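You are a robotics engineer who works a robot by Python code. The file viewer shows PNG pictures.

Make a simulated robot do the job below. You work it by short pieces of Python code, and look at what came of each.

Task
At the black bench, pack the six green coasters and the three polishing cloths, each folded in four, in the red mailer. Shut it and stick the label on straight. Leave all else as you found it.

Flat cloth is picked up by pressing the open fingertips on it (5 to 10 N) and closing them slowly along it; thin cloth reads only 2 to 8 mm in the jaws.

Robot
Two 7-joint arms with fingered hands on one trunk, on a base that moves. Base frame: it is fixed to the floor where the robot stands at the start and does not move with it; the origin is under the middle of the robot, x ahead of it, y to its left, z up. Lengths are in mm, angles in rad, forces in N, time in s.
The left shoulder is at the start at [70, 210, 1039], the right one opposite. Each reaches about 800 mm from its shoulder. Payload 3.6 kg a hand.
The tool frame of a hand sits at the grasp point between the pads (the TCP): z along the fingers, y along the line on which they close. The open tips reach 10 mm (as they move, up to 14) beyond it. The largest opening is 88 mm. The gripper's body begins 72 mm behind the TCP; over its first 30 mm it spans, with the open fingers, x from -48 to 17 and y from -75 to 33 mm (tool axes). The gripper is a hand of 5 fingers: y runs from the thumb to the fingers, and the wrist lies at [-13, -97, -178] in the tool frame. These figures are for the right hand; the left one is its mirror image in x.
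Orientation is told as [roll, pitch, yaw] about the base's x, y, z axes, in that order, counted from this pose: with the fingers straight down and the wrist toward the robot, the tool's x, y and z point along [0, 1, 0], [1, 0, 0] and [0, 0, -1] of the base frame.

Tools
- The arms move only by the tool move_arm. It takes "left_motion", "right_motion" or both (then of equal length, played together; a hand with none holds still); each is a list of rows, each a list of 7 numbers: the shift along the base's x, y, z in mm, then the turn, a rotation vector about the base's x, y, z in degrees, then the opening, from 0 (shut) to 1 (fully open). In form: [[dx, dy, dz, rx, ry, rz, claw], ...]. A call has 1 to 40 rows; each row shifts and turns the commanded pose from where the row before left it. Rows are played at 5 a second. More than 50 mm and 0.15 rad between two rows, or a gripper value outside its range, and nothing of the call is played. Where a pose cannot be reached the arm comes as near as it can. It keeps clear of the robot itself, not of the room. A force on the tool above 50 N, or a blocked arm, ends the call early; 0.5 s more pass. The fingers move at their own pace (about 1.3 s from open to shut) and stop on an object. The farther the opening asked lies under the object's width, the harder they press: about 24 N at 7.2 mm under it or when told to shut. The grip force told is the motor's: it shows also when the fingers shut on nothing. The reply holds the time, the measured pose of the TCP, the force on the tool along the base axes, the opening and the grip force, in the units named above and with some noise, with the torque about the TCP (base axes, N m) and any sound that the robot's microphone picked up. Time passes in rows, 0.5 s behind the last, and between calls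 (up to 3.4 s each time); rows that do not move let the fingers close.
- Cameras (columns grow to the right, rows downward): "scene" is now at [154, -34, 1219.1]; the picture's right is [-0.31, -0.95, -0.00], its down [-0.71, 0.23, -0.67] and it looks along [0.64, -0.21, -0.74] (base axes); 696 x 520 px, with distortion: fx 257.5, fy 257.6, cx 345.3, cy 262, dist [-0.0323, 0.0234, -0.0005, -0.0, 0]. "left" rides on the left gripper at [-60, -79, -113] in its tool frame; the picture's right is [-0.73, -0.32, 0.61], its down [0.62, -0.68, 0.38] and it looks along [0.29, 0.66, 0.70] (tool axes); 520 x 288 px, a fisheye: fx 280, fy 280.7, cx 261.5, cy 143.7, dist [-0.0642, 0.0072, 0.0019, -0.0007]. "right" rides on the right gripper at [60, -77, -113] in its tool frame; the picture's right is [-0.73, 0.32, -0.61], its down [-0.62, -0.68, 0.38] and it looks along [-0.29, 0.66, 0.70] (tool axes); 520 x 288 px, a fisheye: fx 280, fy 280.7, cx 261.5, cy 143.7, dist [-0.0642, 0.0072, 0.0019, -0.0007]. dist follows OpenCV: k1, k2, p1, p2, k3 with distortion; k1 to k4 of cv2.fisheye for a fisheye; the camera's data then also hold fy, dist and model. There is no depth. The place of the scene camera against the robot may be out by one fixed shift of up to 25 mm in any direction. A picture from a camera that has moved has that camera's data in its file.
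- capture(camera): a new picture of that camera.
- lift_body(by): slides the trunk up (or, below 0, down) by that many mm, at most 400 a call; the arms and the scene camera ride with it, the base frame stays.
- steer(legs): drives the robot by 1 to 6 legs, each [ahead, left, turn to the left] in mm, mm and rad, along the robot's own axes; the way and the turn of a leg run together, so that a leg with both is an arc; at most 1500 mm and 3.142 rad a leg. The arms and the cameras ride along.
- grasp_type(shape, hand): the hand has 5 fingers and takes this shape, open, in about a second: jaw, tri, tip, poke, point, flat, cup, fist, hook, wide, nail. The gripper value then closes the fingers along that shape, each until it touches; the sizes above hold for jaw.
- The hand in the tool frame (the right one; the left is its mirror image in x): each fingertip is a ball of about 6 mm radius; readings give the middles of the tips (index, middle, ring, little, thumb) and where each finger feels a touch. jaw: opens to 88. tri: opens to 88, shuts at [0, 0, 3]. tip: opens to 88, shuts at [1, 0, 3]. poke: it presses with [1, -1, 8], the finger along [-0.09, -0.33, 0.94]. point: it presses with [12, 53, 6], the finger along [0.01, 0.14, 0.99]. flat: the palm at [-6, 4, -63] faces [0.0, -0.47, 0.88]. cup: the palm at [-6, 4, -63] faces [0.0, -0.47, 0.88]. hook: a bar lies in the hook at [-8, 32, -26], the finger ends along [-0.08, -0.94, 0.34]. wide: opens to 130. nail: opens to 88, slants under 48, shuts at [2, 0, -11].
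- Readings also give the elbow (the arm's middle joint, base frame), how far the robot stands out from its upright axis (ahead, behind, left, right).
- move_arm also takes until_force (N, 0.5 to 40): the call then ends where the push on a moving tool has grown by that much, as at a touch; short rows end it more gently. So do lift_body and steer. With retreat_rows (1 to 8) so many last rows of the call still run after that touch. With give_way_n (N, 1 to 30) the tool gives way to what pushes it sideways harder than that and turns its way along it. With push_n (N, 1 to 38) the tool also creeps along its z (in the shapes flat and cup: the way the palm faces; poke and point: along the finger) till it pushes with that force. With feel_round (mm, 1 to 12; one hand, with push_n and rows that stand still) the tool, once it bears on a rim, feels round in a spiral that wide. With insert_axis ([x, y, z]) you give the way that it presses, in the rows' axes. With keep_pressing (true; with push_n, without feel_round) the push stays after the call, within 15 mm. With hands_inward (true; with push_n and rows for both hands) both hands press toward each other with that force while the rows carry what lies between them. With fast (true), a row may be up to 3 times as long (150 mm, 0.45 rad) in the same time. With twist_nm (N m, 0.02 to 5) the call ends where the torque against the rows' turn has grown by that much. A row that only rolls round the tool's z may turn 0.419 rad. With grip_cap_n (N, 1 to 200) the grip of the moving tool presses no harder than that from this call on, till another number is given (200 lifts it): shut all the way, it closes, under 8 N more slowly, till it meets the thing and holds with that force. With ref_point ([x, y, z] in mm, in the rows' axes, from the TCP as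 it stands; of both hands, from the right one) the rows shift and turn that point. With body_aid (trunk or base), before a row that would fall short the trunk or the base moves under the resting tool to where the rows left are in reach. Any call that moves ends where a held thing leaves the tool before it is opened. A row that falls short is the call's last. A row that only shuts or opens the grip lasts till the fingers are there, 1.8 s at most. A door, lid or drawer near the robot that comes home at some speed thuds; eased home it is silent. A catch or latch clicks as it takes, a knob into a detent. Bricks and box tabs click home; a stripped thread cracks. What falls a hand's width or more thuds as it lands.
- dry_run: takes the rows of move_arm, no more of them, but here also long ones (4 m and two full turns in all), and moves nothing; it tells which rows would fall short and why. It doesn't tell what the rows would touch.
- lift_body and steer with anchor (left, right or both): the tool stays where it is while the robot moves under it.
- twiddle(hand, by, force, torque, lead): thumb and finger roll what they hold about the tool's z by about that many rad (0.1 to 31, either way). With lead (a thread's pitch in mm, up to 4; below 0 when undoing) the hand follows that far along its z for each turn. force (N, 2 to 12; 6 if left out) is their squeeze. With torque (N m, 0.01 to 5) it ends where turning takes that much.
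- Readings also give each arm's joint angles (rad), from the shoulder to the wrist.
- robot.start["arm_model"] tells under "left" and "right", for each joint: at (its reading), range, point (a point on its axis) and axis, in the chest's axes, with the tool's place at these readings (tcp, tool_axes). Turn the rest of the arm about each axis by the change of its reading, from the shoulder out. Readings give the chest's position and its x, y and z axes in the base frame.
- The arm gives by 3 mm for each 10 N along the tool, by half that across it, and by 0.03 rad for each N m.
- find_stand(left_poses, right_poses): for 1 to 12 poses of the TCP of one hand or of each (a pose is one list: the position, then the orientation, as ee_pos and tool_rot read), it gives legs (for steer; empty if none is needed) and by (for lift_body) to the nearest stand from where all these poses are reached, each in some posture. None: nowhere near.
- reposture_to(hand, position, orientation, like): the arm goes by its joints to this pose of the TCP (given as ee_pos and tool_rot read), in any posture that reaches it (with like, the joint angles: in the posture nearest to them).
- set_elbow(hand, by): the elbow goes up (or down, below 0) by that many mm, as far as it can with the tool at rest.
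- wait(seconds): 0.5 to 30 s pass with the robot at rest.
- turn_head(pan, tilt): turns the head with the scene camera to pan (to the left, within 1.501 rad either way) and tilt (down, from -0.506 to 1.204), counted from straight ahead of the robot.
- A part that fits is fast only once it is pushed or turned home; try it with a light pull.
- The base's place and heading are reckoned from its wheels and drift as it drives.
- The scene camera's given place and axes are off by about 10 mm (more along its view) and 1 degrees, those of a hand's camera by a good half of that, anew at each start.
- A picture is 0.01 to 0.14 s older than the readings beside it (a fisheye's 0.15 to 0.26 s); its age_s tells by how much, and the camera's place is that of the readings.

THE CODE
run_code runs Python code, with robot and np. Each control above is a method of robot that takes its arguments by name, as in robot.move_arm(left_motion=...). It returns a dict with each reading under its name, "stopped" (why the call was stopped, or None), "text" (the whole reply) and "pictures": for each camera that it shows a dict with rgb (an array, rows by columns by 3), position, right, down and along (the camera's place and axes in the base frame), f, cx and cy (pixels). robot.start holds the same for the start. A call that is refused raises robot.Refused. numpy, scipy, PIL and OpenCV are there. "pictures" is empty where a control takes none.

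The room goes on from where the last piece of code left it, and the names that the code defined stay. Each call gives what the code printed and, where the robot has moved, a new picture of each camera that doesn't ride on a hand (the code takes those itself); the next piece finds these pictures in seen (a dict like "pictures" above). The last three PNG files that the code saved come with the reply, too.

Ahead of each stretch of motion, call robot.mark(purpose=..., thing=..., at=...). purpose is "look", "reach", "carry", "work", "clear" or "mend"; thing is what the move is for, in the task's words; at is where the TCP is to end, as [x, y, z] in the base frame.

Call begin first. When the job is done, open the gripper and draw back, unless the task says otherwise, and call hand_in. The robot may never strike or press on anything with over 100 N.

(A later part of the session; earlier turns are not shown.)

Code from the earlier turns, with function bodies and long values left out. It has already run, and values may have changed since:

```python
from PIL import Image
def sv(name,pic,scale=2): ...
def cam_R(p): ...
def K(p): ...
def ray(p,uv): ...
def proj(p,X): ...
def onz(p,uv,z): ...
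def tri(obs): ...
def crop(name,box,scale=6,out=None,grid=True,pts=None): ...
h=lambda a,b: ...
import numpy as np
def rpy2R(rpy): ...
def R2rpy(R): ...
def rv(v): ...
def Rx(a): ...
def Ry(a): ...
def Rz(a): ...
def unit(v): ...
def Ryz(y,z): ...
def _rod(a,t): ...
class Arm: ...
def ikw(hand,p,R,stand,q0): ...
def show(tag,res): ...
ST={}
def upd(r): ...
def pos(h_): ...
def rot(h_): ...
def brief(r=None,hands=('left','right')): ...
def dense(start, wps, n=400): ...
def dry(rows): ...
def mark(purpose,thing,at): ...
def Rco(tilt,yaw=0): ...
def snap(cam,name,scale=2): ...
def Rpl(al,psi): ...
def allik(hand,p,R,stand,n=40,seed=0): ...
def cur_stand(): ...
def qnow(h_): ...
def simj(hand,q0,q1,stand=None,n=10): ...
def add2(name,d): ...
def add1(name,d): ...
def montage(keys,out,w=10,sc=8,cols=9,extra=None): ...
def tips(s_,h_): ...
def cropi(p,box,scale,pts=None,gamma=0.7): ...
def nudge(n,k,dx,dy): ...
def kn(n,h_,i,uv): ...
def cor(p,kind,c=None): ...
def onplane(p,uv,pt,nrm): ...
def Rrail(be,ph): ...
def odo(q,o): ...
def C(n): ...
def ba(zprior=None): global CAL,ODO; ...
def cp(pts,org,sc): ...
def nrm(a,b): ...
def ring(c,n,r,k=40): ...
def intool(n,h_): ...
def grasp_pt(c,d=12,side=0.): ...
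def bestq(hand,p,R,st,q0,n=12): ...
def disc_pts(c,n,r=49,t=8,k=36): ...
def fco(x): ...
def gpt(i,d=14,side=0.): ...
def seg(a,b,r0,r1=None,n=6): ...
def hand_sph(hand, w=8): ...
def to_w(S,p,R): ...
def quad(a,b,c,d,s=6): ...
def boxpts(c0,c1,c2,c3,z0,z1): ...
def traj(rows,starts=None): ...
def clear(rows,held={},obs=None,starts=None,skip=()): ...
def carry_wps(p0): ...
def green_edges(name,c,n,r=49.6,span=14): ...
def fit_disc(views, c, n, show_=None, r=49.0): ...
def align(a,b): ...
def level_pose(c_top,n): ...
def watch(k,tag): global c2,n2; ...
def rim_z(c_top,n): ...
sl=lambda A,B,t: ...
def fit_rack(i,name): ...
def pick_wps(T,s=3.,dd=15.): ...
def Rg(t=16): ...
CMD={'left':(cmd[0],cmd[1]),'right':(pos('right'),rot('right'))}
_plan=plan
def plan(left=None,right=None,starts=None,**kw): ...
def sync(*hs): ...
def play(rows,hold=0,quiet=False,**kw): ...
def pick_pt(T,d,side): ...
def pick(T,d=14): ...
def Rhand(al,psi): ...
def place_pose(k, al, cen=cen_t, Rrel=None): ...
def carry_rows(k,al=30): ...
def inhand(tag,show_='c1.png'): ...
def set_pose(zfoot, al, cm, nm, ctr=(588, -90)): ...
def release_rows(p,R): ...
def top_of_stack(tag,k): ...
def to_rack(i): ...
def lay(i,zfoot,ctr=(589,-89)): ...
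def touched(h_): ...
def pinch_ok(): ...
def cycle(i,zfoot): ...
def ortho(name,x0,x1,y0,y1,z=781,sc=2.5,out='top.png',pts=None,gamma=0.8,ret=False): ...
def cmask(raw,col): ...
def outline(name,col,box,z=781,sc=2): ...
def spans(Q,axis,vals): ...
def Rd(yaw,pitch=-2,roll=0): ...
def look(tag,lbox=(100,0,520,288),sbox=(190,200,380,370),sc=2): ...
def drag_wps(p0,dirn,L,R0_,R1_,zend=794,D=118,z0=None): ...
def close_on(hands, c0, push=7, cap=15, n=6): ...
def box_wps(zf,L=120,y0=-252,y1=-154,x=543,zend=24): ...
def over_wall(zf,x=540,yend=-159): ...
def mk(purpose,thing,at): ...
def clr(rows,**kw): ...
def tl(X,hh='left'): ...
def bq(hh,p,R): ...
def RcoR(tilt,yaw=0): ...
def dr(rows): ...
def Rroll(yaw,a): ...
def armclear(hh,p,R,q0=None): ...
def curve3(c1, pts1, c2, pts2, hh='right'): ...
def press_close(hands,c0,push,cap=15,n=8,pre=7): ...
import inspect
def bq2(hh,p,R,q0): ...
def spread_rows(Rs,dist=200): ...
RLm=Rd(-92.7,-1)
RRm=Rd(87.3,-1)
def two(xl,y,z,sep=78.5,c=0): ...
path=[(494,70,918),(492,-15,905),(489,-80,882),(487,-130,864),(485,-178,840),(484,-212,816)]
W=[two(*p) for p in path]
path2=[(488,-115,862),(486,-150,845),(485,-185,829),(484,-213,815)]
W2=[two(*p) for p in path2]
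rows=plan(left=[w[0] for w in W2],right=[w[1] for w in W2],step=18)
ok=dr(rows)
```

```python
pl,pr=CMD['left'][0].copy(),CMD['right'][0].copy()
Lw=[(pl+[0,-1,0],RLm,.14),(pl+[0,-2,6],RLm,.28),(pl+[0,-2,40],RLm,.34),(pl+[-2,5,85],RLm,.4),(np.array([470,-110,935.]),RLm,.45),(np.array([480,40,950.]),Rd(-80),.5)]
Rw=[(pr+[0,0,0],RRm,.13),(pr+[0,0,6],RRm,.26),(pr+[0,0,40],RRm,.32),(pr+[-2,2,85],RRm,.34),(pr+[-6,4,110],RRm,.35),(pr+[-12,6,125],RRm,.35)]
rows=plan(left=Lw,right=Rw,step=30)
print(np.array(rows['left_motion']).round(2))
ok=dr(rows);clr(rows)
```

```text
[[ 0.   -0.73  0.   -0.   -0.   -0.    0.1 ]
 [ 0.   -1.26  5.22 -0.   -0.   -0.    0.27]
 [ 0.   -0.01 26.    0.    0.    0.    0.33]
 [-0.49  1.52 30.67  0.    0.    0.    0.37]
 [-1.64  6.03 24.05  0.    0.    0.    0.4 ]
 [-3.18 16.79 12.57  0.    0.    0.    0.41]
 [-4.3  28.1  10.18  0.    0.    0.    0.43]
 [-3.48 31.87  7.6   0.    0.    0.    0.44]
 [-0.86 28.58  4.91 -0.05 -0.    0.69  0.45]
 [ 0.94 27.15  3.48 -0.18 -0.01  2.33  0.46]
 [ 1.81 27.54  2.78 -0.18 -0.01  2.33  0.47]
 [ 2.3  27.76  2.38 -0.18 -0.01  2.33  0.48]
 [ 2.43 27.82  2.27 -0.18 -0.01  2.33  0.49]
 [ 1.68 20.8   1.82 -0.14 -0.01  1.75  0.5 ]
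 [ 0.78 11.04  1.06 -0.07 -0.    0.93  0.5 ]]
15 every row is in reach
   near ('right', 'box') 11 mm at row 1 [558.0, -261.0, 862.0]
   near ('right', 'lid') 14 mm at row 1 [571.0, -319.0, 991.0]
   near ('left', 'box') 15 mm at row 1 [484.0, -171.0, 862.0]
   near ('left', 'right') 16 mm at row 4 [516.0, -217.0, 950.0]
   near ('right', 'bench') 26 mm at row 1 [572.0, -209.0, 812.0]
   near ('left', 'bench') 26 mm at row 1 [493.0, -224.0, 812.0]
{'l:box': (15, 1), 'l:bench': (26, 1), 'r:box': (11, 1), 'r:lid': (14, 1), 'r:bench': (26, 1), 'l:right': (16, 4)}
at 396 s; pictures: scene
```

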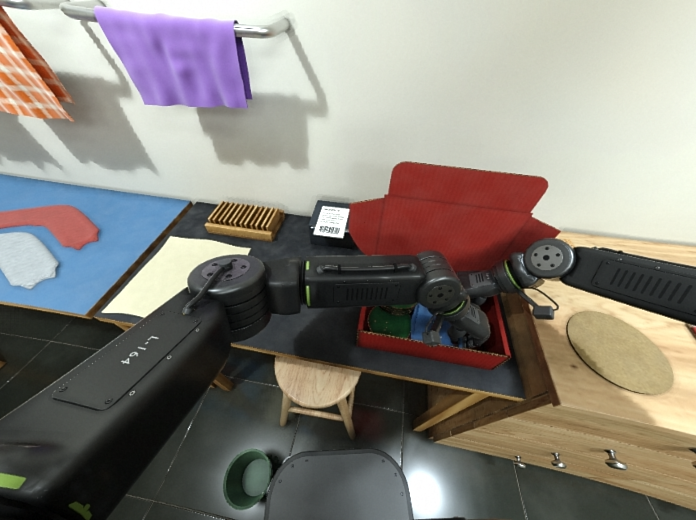

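```python
mk('clear','blue polishing cloth',(480,40,950))
rows['left_motion']=[[0,0,0,0,0,0,.15],[0,0,0,0,0,0,.28]]+[list(r_[:6])+[max(r_[6],.3)] for r_ in rows['left_motion']]
rows['right_motion']=[[0,0,0,0,0,0,.14],[0,0,0,0,0,0,.26]]+[list(r_[:6])+[max(r_[6],.28)] for r_ in rows['right_motion']]
r=play(rows)
look('n3',sbox=(330,220,520,380))
```

```text
t 400.8 stopped: None
  left [479.7, 40.3, 950.6] [0.003, -0.033, -1.4] F [0.0, -0.5, -1.3] w 43.0 gf 0.1 q [1.44, 0.7, -1.4, 2.1, 1.66, -1.03, -0.21] elb [344.0, 405.0, 1091.0]
  right [550.5, -210.9, 939.5] [0.002, -0.021, 1.525] F [0.0, 3.1, 1.6] w 30.8 gf 0.1 q [1.79, 1.38, -1.83, 2.02, 2.08, -1.04, -0.87] elb [333.0, -501.0, 1131.0]
  ! left joints allow a turn about the tool's z of: [1.571, -3.316]
  ! right joints allow a turn about the tool's z of: [2.618, -1.047]
at 401 s; pictures: scene, c2.png, c1.png
```

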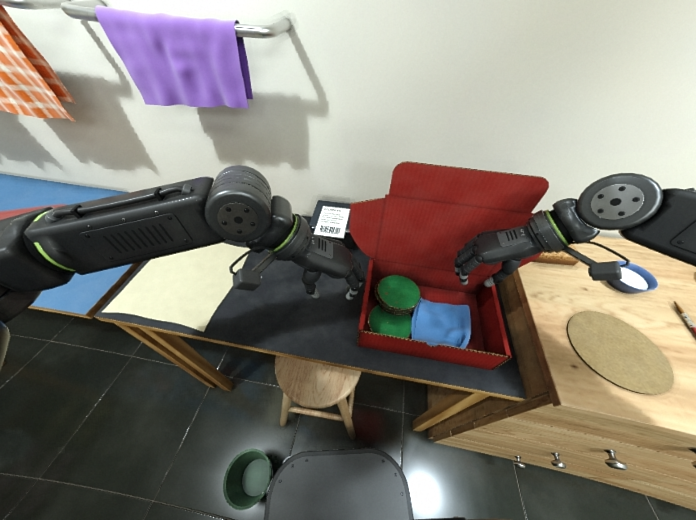

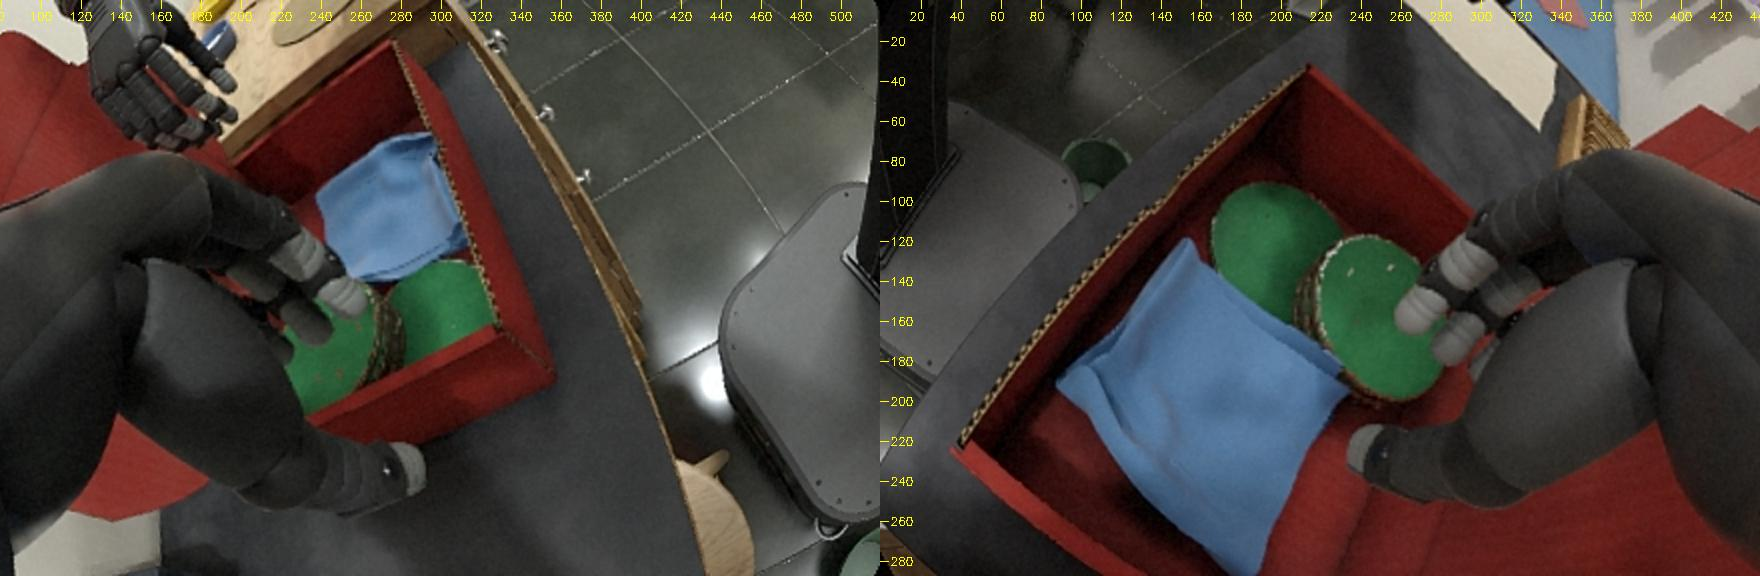

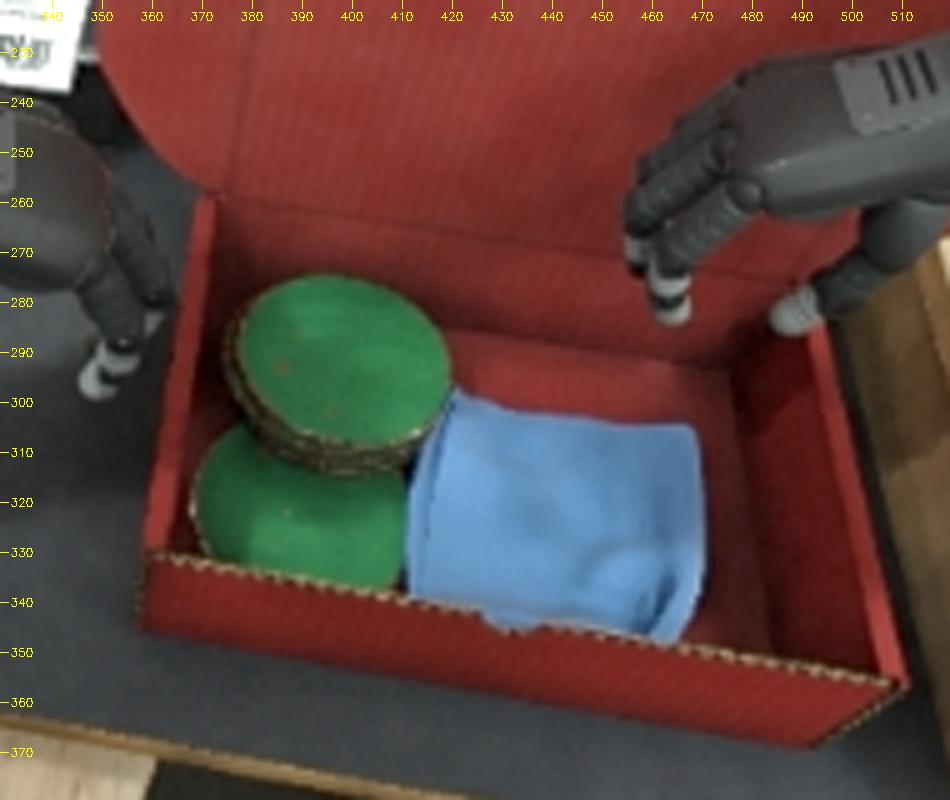

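```python
Image.fromarray(cropi('rn3',(70,100,260,288),5,None,.8)).save('c1.png')
Image.fromarray(cropi('ln3',(220,50,330,160),8,None,.8)).save('c2.png')
cr,cl,cs=C('rn3'),C('ln3'),C('sn3')
for nm,uv in dict(NL=(153,118),NR=(88,191),FR=(186,290),FL=(234,188)).items():
    print(nm,[onz(cr,uv,z).round(0) for z in(788,800,812)])
print(tri([(cr,(234,188)),(cs,(421,297.5))]),tri([(cr,(153,118)),(cl,(313,125))]))
print(onz(cs,(468.5,304.5),790))
```

```text
NL [array([ 475., -114.,  788.]), array([ 475., -122.,  800.]), array([ 476., -130.,  812.])]
NR [array([ 464., -225.,  788.]), array([ 465., -228.,  800.]), array([ 466., -231.,  812.])]
FR [array([ 592., -257.,  788.]), array([ 587., -258.,  800.]), array([ 582., -260.,  812.])]
FL [array([ 597., -124.,  788.]), array([ 592., -132.,  800.]), array([ 587., -139.,  812.])]
(array([ 582.5, -143.2,  815.5]), array([2.9, 2.9])) (array([ 480.4, -113.2,  789. ]), array([5.8, 5.8]))
[ 592.37 -261.76  790.  ]
at 401 s; pictures: c1.png, c2.png
```

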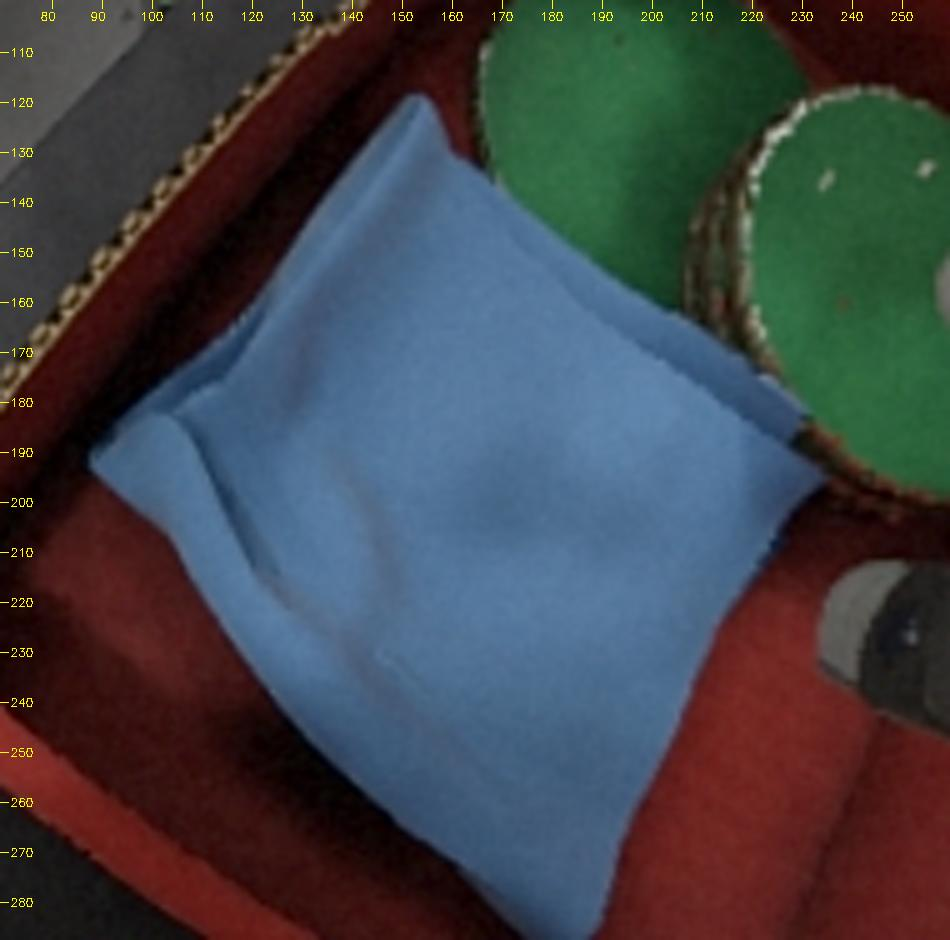

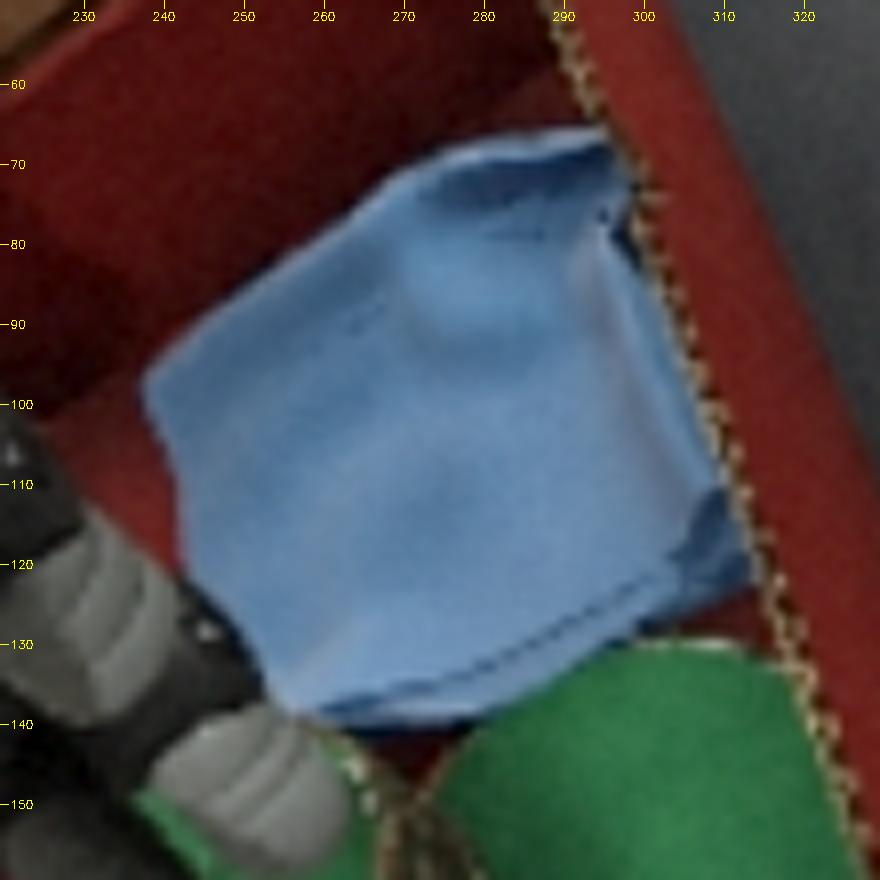

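```python
import linecache
ks=[k for k in linecache.cache if str(k).startswith('code')]
Image.fromarray(cropi('sn3',(90,190,290,350),6,None,.9)).save('c1.png')
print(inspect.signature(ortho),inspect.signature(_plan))
```

```text
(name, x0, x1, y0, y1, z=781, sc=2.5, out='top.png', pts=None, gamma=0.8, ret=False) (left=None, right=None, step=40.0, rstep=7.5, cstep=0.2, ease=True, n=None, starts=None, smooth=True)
at 401 s; pictures: c1.png
```

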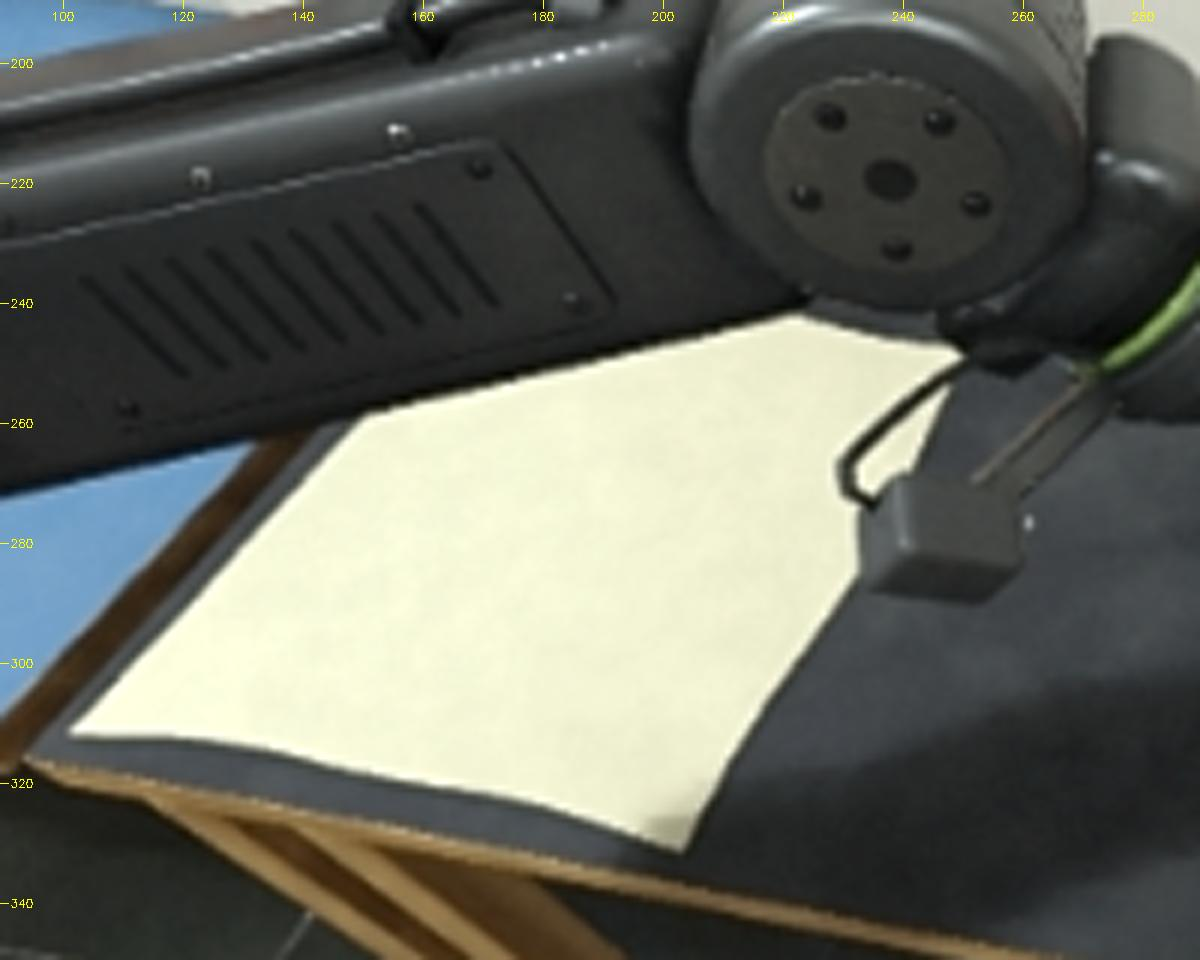

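```python
S=C('sn3')
for uv in [(203.5,331.5),(213,311.5),(220,301.5),(232.5,285.5),(250,248.5),(101,312),(150,258.5),(140,316),(175,323)]:print(uv,onz(S,uv,781).round(0))
S2=C('sn2')
Image.fromarray(cropi('sn2',(90,190,290,350),6,None,.9)).save('c1.png')
sync()
RLd=Rd(-3,-1,-2)
pA=np.array([573,338,793.])
Lw=[(np.array([520,180,925.]),Rd(-50),.8),(np.array([566,320,850.]),Rd(-10,-1,-2),1),(pA+[0,0,20],RLd,1),(pA,RLd,1)]
rows=plan(left=Lw,step=[40,40,25,12],rstep=8)
rows2=plan(left=[(pA+[-8,-262,-2],RLd,1)],starts={'left':(pA,RLd,1)},step=25)
allr={'left_motion':rows['left_motion']+rows2['left_motion']}
dr(allr);clr(allr)
```

```text
(203.5, 331.5) [445. 324. 781.]
(213, 311.5) [494. 326. 781.]
(220, 301.5) [522. 321. 781.]
(232.5, 285.5) [570. 311. 781.]
(250, 248.5) [695. 313. 781.]
(101, 312) [457. 576. 781.]
(150, 258.5) [621. 565. 781.]
(140, 316) [459. 483. 781.]
(175, 323) [455. 396. 781.]
26 every row is in reach
   near ('left', 'bench') 3 mm at row 26 [516.0, 83.0, 789.0]
{'l:bench': (3, 26)}
at 401 s; pictures: scene, c1.png
```

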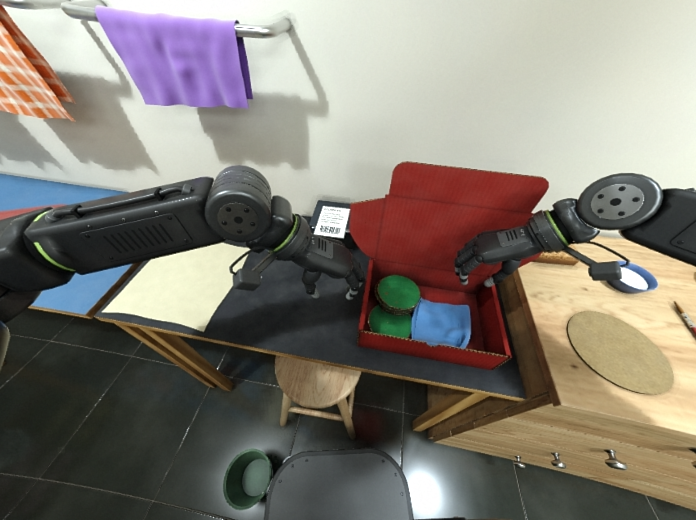

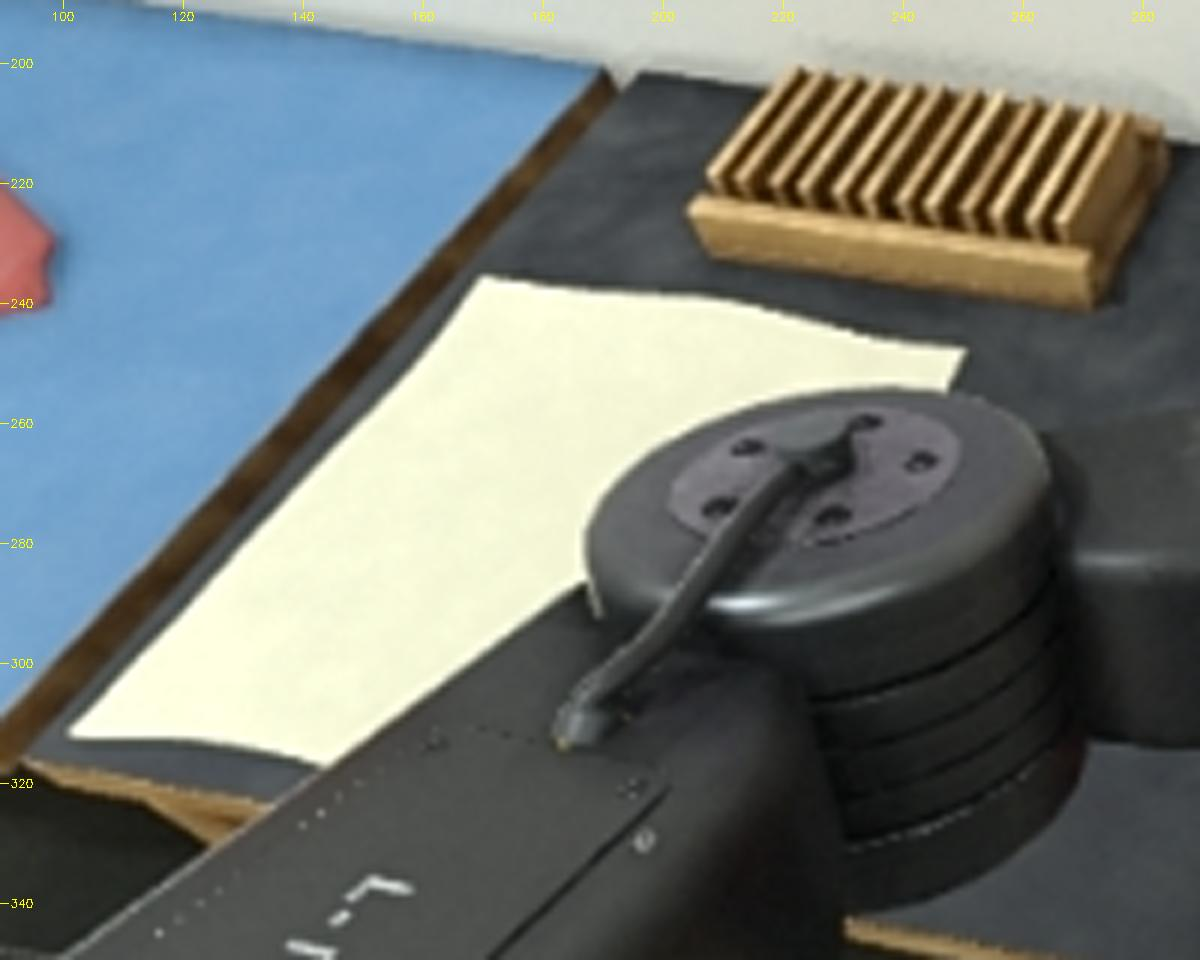

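```python
mk('reach','yellow polishing cloth',pA)
r=play(rows)
mk('carry','yellow polishing cloth',pA+[-8,-262,-2])
dy=[0,0,0,-5,-11,-16,-19,-19]
r=play({'left_motion':[[d*0.03,d,0,0,0,0,1] for d in dy]},push_n=5,keep_pressing=True)
print(r['left_fingertips'])
look('n4',sbox=(110,200,330,370))
```

```text
t 404.6 stopped: None
  left [573.2, 338.0, 792.5] [-0.037, -0.014, -0.049] F [0.5, -1.5, -2.2] w 85.1 gf 0.1 q [1.13, 1.14, -1.5, 1.81, 0.91, -0.72, 0.71] elb [218.0, 477.0, 1055.0]
  ! left joints allow a turn about the tool's z of: [1.745, -0.873]
t 406.7 stopped: None
  left [572.1, 267.9, 789.2] [-0.035, -0.021, -0.047] F [-0.1, 0.8, 3.5] w 81.9 gf 0.0 q [1.08, 1.03, -1.46, 1.92, 0.71, -0.87, 0.94] elb [243.0, 462.0, 1035.0]
  ! left_still pressing with: 5
  ! left joints allow a turn about the tool's z of: [2.094, -0.698]
[[-5.4, 48.8, 2.9], [8.9, 50.9, 3.4], [23.2, 49.9, -0.4], [35.9, 47.4, -16.0], [-1.2, -50.2, 0.2]]
at 409 s; pictures: scene, c2.png, c1.png
```

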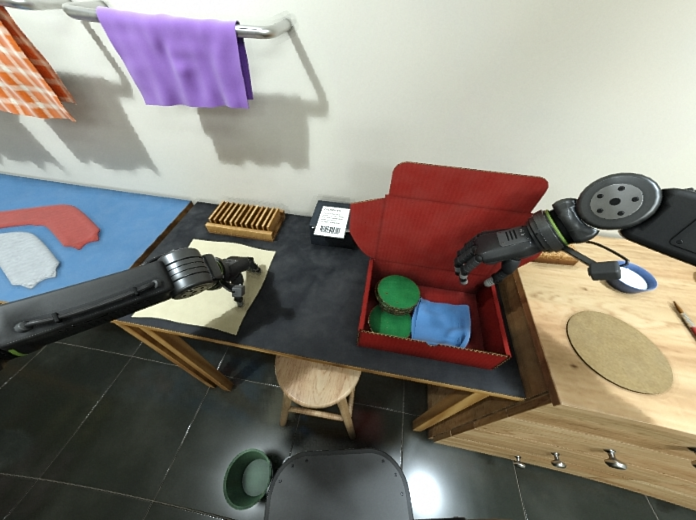

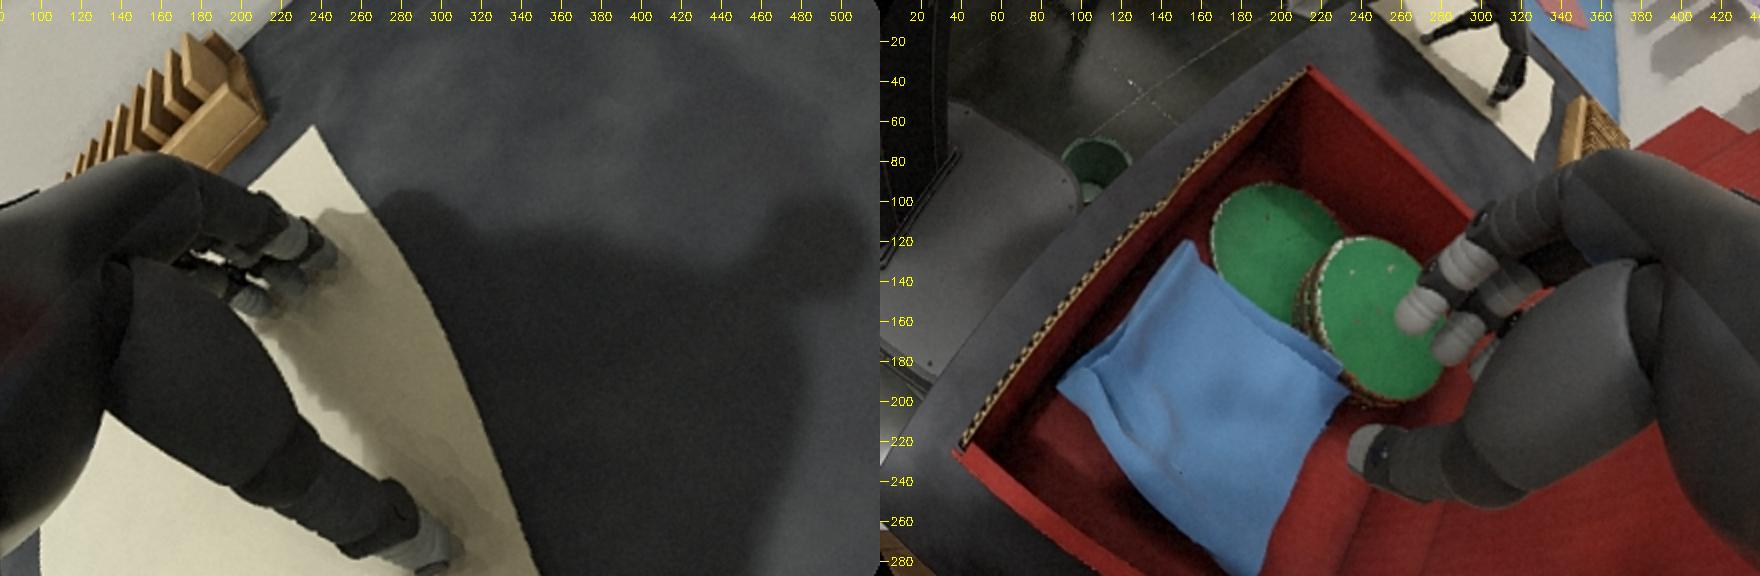

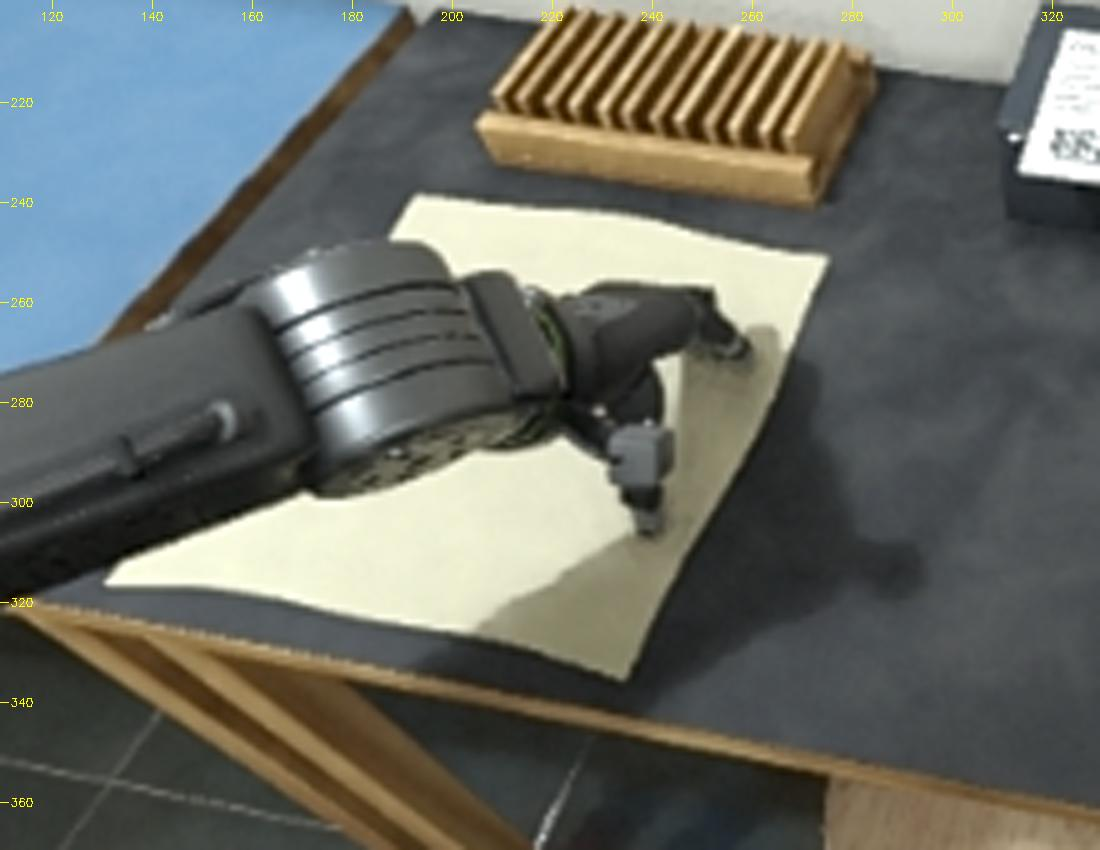

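```python
dy=[-8,-16,-22,-24,-24,-24,-24,-22,-17,-10,-5]
r=play({'left_motion':[[d*0.03,d,0,0,0,0,1] for d in dy]},push_n=5)
sync()
pl=CMD['left'][0]
RL1=Rd(-8,-1,-3);RR1=Rd(1,-1,3)
Lw=[(pl+[0,0,16],RLd,1),(pl+[2,25,50],RLd,.9),(np.array([574,200,860.]),RL1,.75),(np.array([574,272,845.]),RL1,.68)]
Rw=[(np.array([548,-190,942.]),Rd(80),.37),(np.array([548,-130,935.]),Rd(55),.45),(np.array([556,0,905.]),Rd(15),.6),(np.array([565,76,850.]),RR1,.68)]
rows=plan(left=Lw,right=Rw,step=34,rstep=8)
ok=dr(rows);clr(rows)
```

```text
t 413.2 stopped: None
  left [566.5, 71.6, 789.3] [-0.037, -0.021, -0.047] F [0.5, 0.2, 1.8] w 81.4 gf 0.0 q [1.01, 0.53, -1.44, 1.95, 0.45, -1.31, 1.25] elb [337.0, 359.0, 973.0]
  ! left joints allow a turn about the tool's z of: [2.793, -0.175]
14 every row is in reach
   near ('left', 'bench') 5 mm at row 1 [616.0, 78.0, 792.0]
{'l:bench': (5, 1), 'r:box': (37, 12), 'r:lid': (31, 8)}
at 414 s; pictures: scene
```

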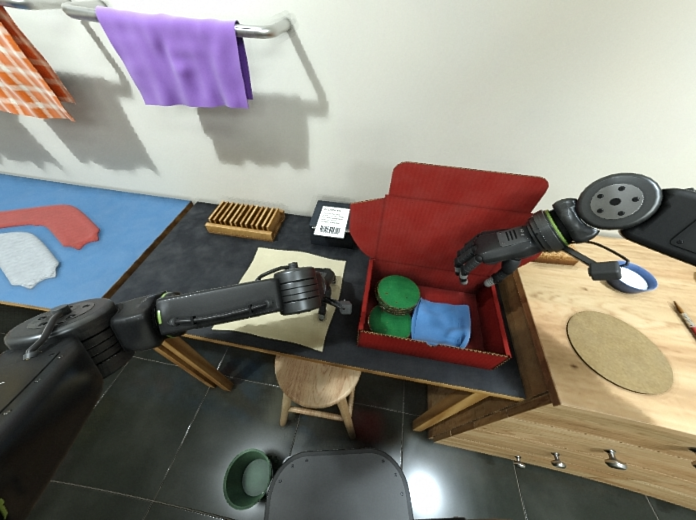

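```python
look('n5',sbox=(195,225,375,365))
Q=outline('sn5','yellow',(420,720,20,340),z=781) if 0 else None
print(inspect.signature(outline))
```

```text
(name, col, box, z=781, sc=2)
at 417 s; pictures: c2.png, c1.png
```

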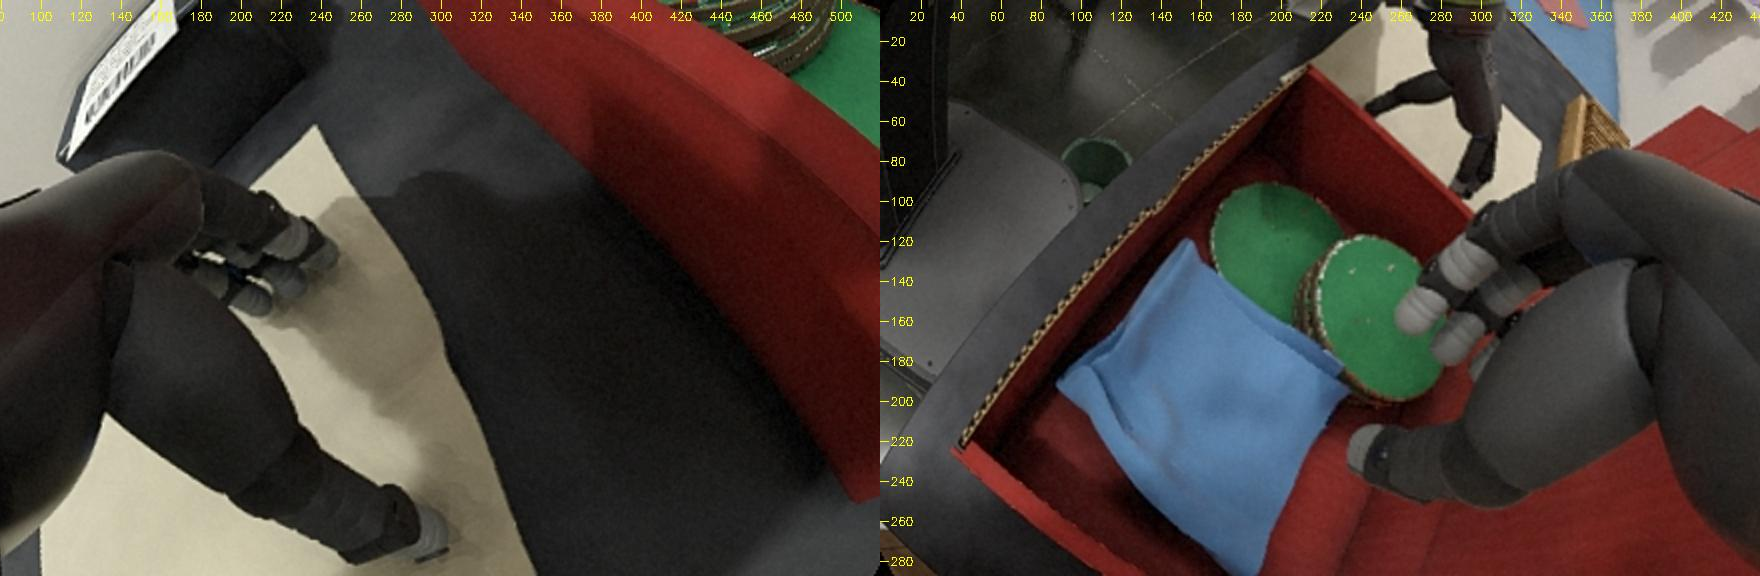

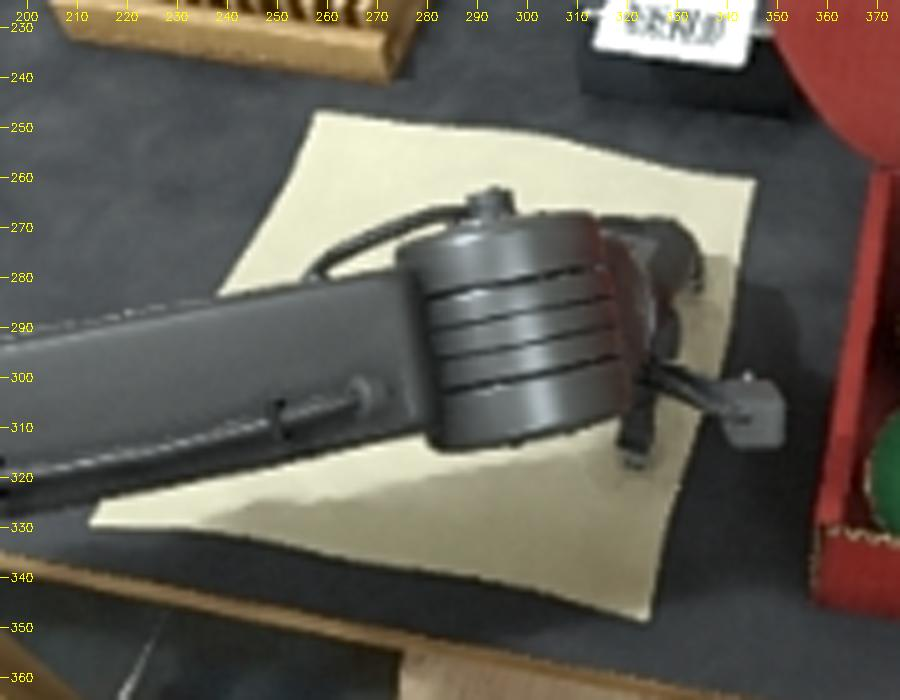

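```python
S=C('sn5')
Y={k:onz(S,uv,781) for k,uv in dict(FL=(257.8,247),FR=(345.6,261),NR=(324.5,348.7),NL=(212.3,329.7)).items()}
for k,v in Y.items():print(k,v.round(1))
print('FR by left cam',onz(C('ln5'),(237.8,62),781).round(1))
print('mids',((Y['FL']+Y['NL'])/2).round(1),((Y['FR']+Y['NR'])/2).round(1))
for uv in [(300,176),(321,212),(348,287),(280,128)]:print(onz(C('ln5'),uv,781).round(1))
for uv in [(238,283),(251.5,262),(232,330.5),(290,340.5),(300,251),(325,258)]:print(uv,onz(S,uv,781).round(1))
```

```text
FL [704.  293.7 781. ]
FR [689.6  43.2 781. ]
NR [445.   55.5 781. ]
NL [451.4 307.  781. ]
FR by left cam [690.9  42.6 781. ]
mids [577.7 300.3 781. ] [567.3  49.3 781. ]
[561.1  48.3 781. ]
[536.8  48.4 781. ]
[497.6  54.6 781. ]
[597.4  43.5 781. ]
(238, 283) [578.7 300.1 781. ]
(251.5, 262) [649.1 291.4 781. ]
(232, 330.5) [456.  263.5 781. ]
(290, 340.5) [452.1 131.8 781. ]
(300, 251) [706.8 173.  781. ]
(325, 258) [691.9  99.9 781. ]
at 417 s; pictures: none, as the robot has not moved
```

```python
RL1=Rd(-4,-1,-3);RR1=Rd(1,-1,3)
pL=np.array([576.5,273,792.5]);pR=np.array([568.5,76,792.5]);c0=.64
Lw=[(pl+[0,0,16],RLd,1),(pl+[2,25,48],RLd,.9),(np.array([574,190,858.]),RL1,.75),(pL+[0,-4,45],RL1,c0),(pL+[0,0,15],RL1,c0),(pL,RL1,c0)]
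Rw=[(np.array([548,-180,942.]),Rd(76),.37),(np.array([548,-120,933.]),Rd(52),.45),(np.array([556,5,903.]),Rd(14),.6),(pR+[0,-4,50],RR1,c0),(pR+[0,0,15],RR1,c0),(pR,RR1,c0)]
rows=plan(left=Lw,right=Rw,step=[34,34,38,34,20,10],rstep=8)
ok=dr(rows);clr(rows)
if ok:
    mk('reach','yellow polishing cloth',pR)
    r=play(rows)
    mk('work','yellow polishing cloth',pR)
    r=press_close(['left','right'],c0,9,pre=4)
    look('n6',sbox=(195,225,375,365))
```

```text
17 every row is in reach
   near ('left', 'bench') 3 mm at row 17 [610.0, 280.0, 790.0]
   near ('right', 'bench') 4 mm at row 17 [602.0, 68.0, 790.0]
   near ('right', 'lid') 29 mm at row 12 [608.0, 27.0, 893.0]
{'l:bench': (3, 17), 'r:box': (38, 12), 'r:lid': (29, 12), 'r:bench': (4, 17)}
t 424.0 stopped: None
  left [575.4, 273.5, 790.4] [-0.056, -0.012, -0.073] F [-0.4, -2.0, 1.1] w 55.7 gf 0.0 q [1.2, 1.04, -1.6, 1.89, 0.79, -0.79, 0.92] elb [248.0, 465.0, 1053.0]
  right [568.4, 76.4, 792.4] [0.052, -0.019, 0.023] F [0.1, -0.9, -1.1] w 55.2 gf 0.0 q [1.67, 0.13, -2.18, 1.82, 0.82, -1.22, 2.18] elb [504.0, -188.0, 1134.0]
  ! left joints allow a turn about the tool's z of: [0.349, -2.443]
  ! right joints allow a turn about the tool's z of: [1.571, -3.142]
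t 429.0 stopped: None
  left [575.8, 272.5, 788.4] [-0.058, -0.019, -0.075] F [0.7, -0.3, 10.5] w 15.2 gf 15.2 q [1.19, 1.03, -1.6, 1.88, 0.78, -0.78, 0.92] elb [249.0, 464.0, 1050.0]
  right [568.9, 76.5, 789.0] [0.054, -0.026, 0.023] F [2.5, -0.2, 10.0] w 11.3 gf 14.8 q [1.66, 0.13, -2.18, 1.81, 0.8, -1.22, 2.18] elb [504.0, -187.0, 1129.0]
  ! left_mean force: [1.55, -0.79, 8.18]
  ! right_mean force: [1.8, -0.34, 8.26]
  ! left joints allow a turn about the tool's z of: [0.349, -2.443]
  ! right joints allow a turn about the tool's z of: [1.571, -3.142]
left [[-5.1, 11.0, 2.3], [8.8, 12.9, 1.6], [23.0, 9.5, 0.3], [37.2, 10.4, -9.9], [-2.3, 0.3, -1.9]]
right [[5.3, 10.2, 2.0], [-9.5, 11.0, 1.7], [-22.9, 6.6, -0.1], [-35.4, 9.0, -10.0], [1.2, -0.7, -0.9]]
at 429 s; pictures: scene, c2.png, c1.png
```

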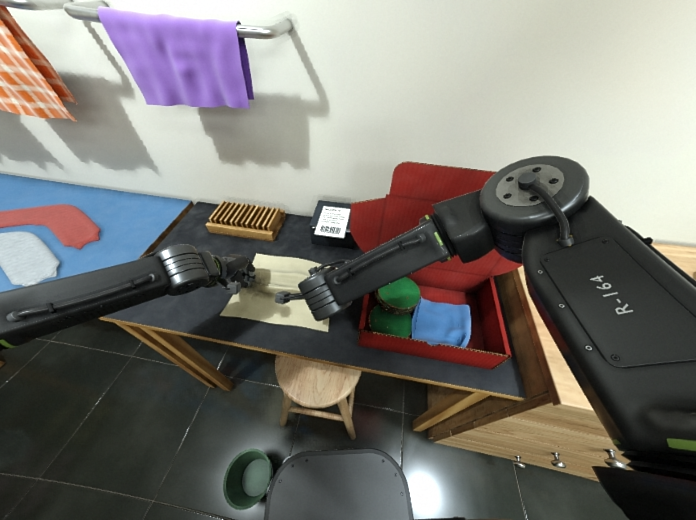

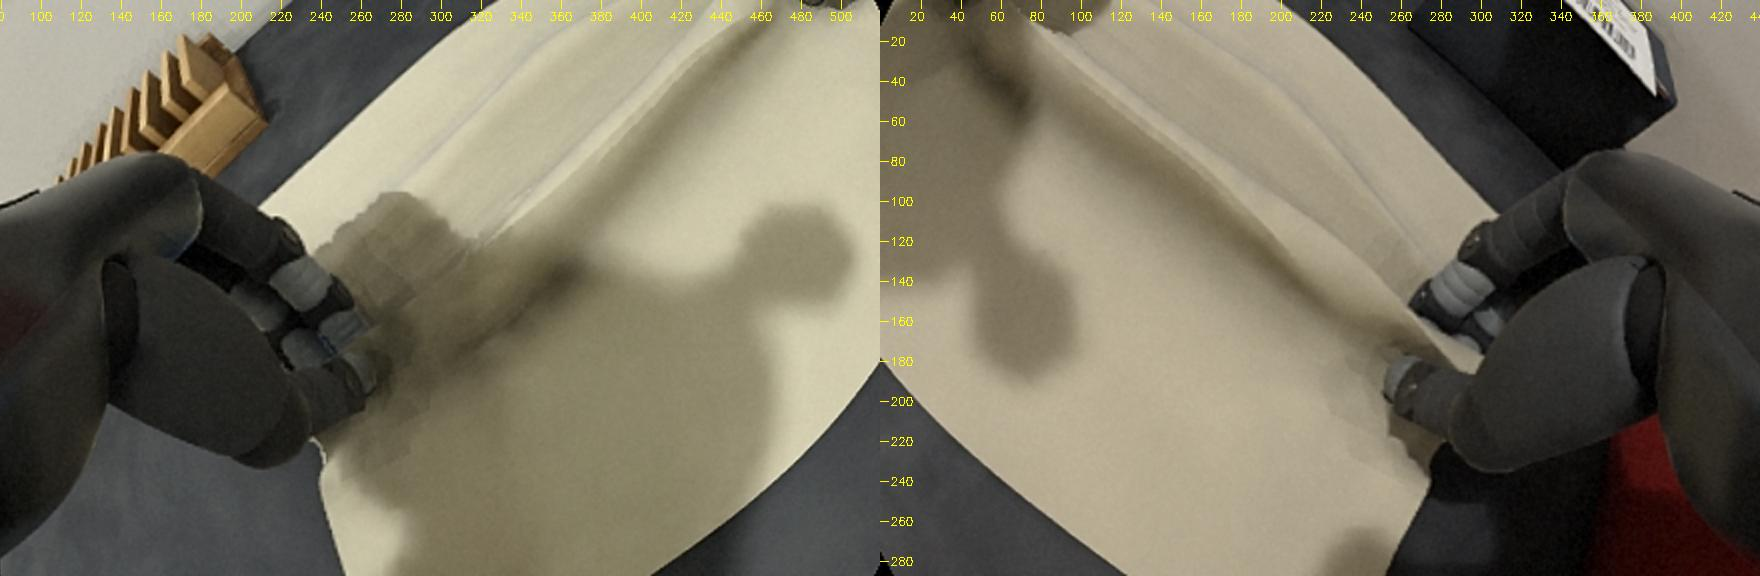

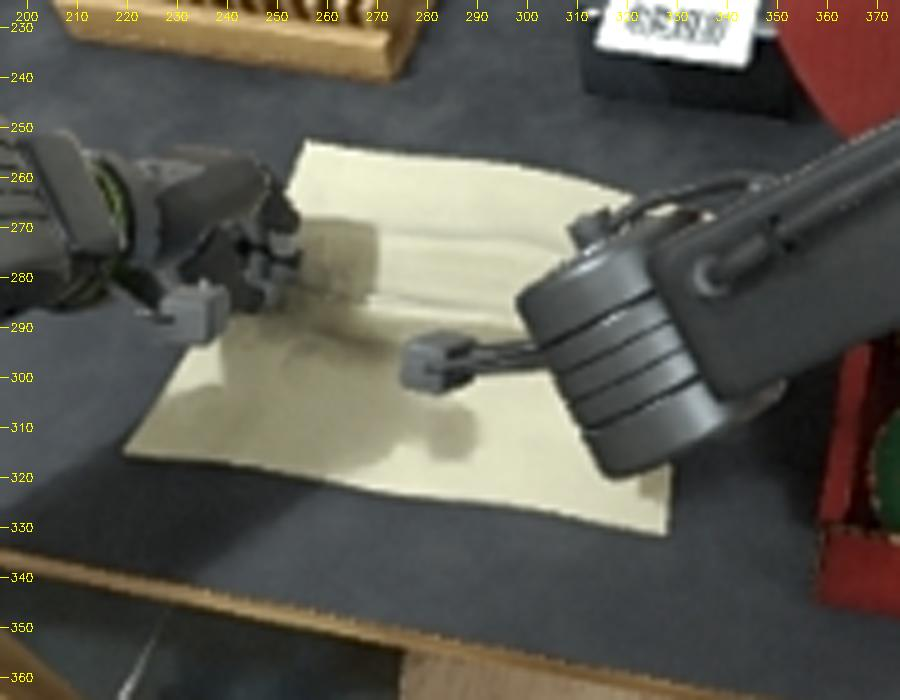

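```python
snap('left','ln7',0);snap('right','rn7',0);snap('scene','sn7',0)
Image.fromarray(np.hstack([cropi('ln7',(190,100,350,260),5,None,.55),cropi('rn7',(170,100,330,260),5,None,.55)])).save('c2.png')
S=C('sn7')
for k,uv in dict(FL=(256,253),NR=(328,331.5),NL=(219.5,315.3)).items():print(k,onz(S,uv,781).round(1))
print(ST['text'])
```

```text
FL [680.8 292.  781. ]
NR [483.   55.9 781. ]
NL [485.9 307.7 781. ]
time_s: 429.0
left_ee_pos: [575.8, 272.5, 788.4]
left_tool_rot: [-0.058, -0.019, -0.075]
left_force: [0.7, -0.3, 10.5]
left_mean force: [1.55, -0.79, 8.18]
left_torque: [0.16, -0.32, 0.01]
left_grip_width: 15.2
left_grip_force: 15.2
left_shape: jaw
left_fingertips: [[-5.1, 11.0, 2.3], [8.8, 12.9, 1.6], [23.0, 9.5, 0.3], [37.2, 10.4, -9.9], [-2.3, 0.3, -1.9]]
left_joint angles: [1.19, 1.031, -1.597, 1.878, 0.775, -0.777, 0.923]
left_elbow: [249.0, 464.0, 1050.0]
right_ee_pos: [568.9, 76.5, 789.0]
right_tool_rot: [0.054, -0.026, 0.023]
right_force: [2.5, -0.2, 10.0]
right_mean force: [1.8, -0.34, 8.26]
right_torque: [0.1, -0.04, -0.01]
right_grip_width: 11.3
right_grip_force: 14.8
right_shape: jaw
right_fingertips: [[5.3, 10.2, 2.0], [-9.5, 11.0, 1.7], [-22.9, 6.6, -0.1], [-35.4, 9.0, -10.0], [1.2, -0.7, -0.9]]
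right_joint angles: [1.658, 0.131, -2.176, 1.808, 0.799, -1.216, 2.178]
right_elbow: [504.0, -187.0, 1129.0]
left joints allow a turn about the tool's z of: [0.349, -2.443]
right joints allow a turn about the tool's z of: [1.571, -3.142]
trunk travel left (down, up): [-655.0, 285.0]
robot x, y, heading: [92.3, -27.4, 0.173]
stands out: [580.0, 270.0, 530.0, 290.0]
chest position: [93.2, -28.6, 1118.7]
chest axes: [[0.9849, 0.1729, -0.0005], [-0.1729, 0.9849, -0.0006], [0.0004, 0.0007, 1.0]]
head pan, tilt: [-0.051, 0.881]
at 429 s; pictures: c2.png
```

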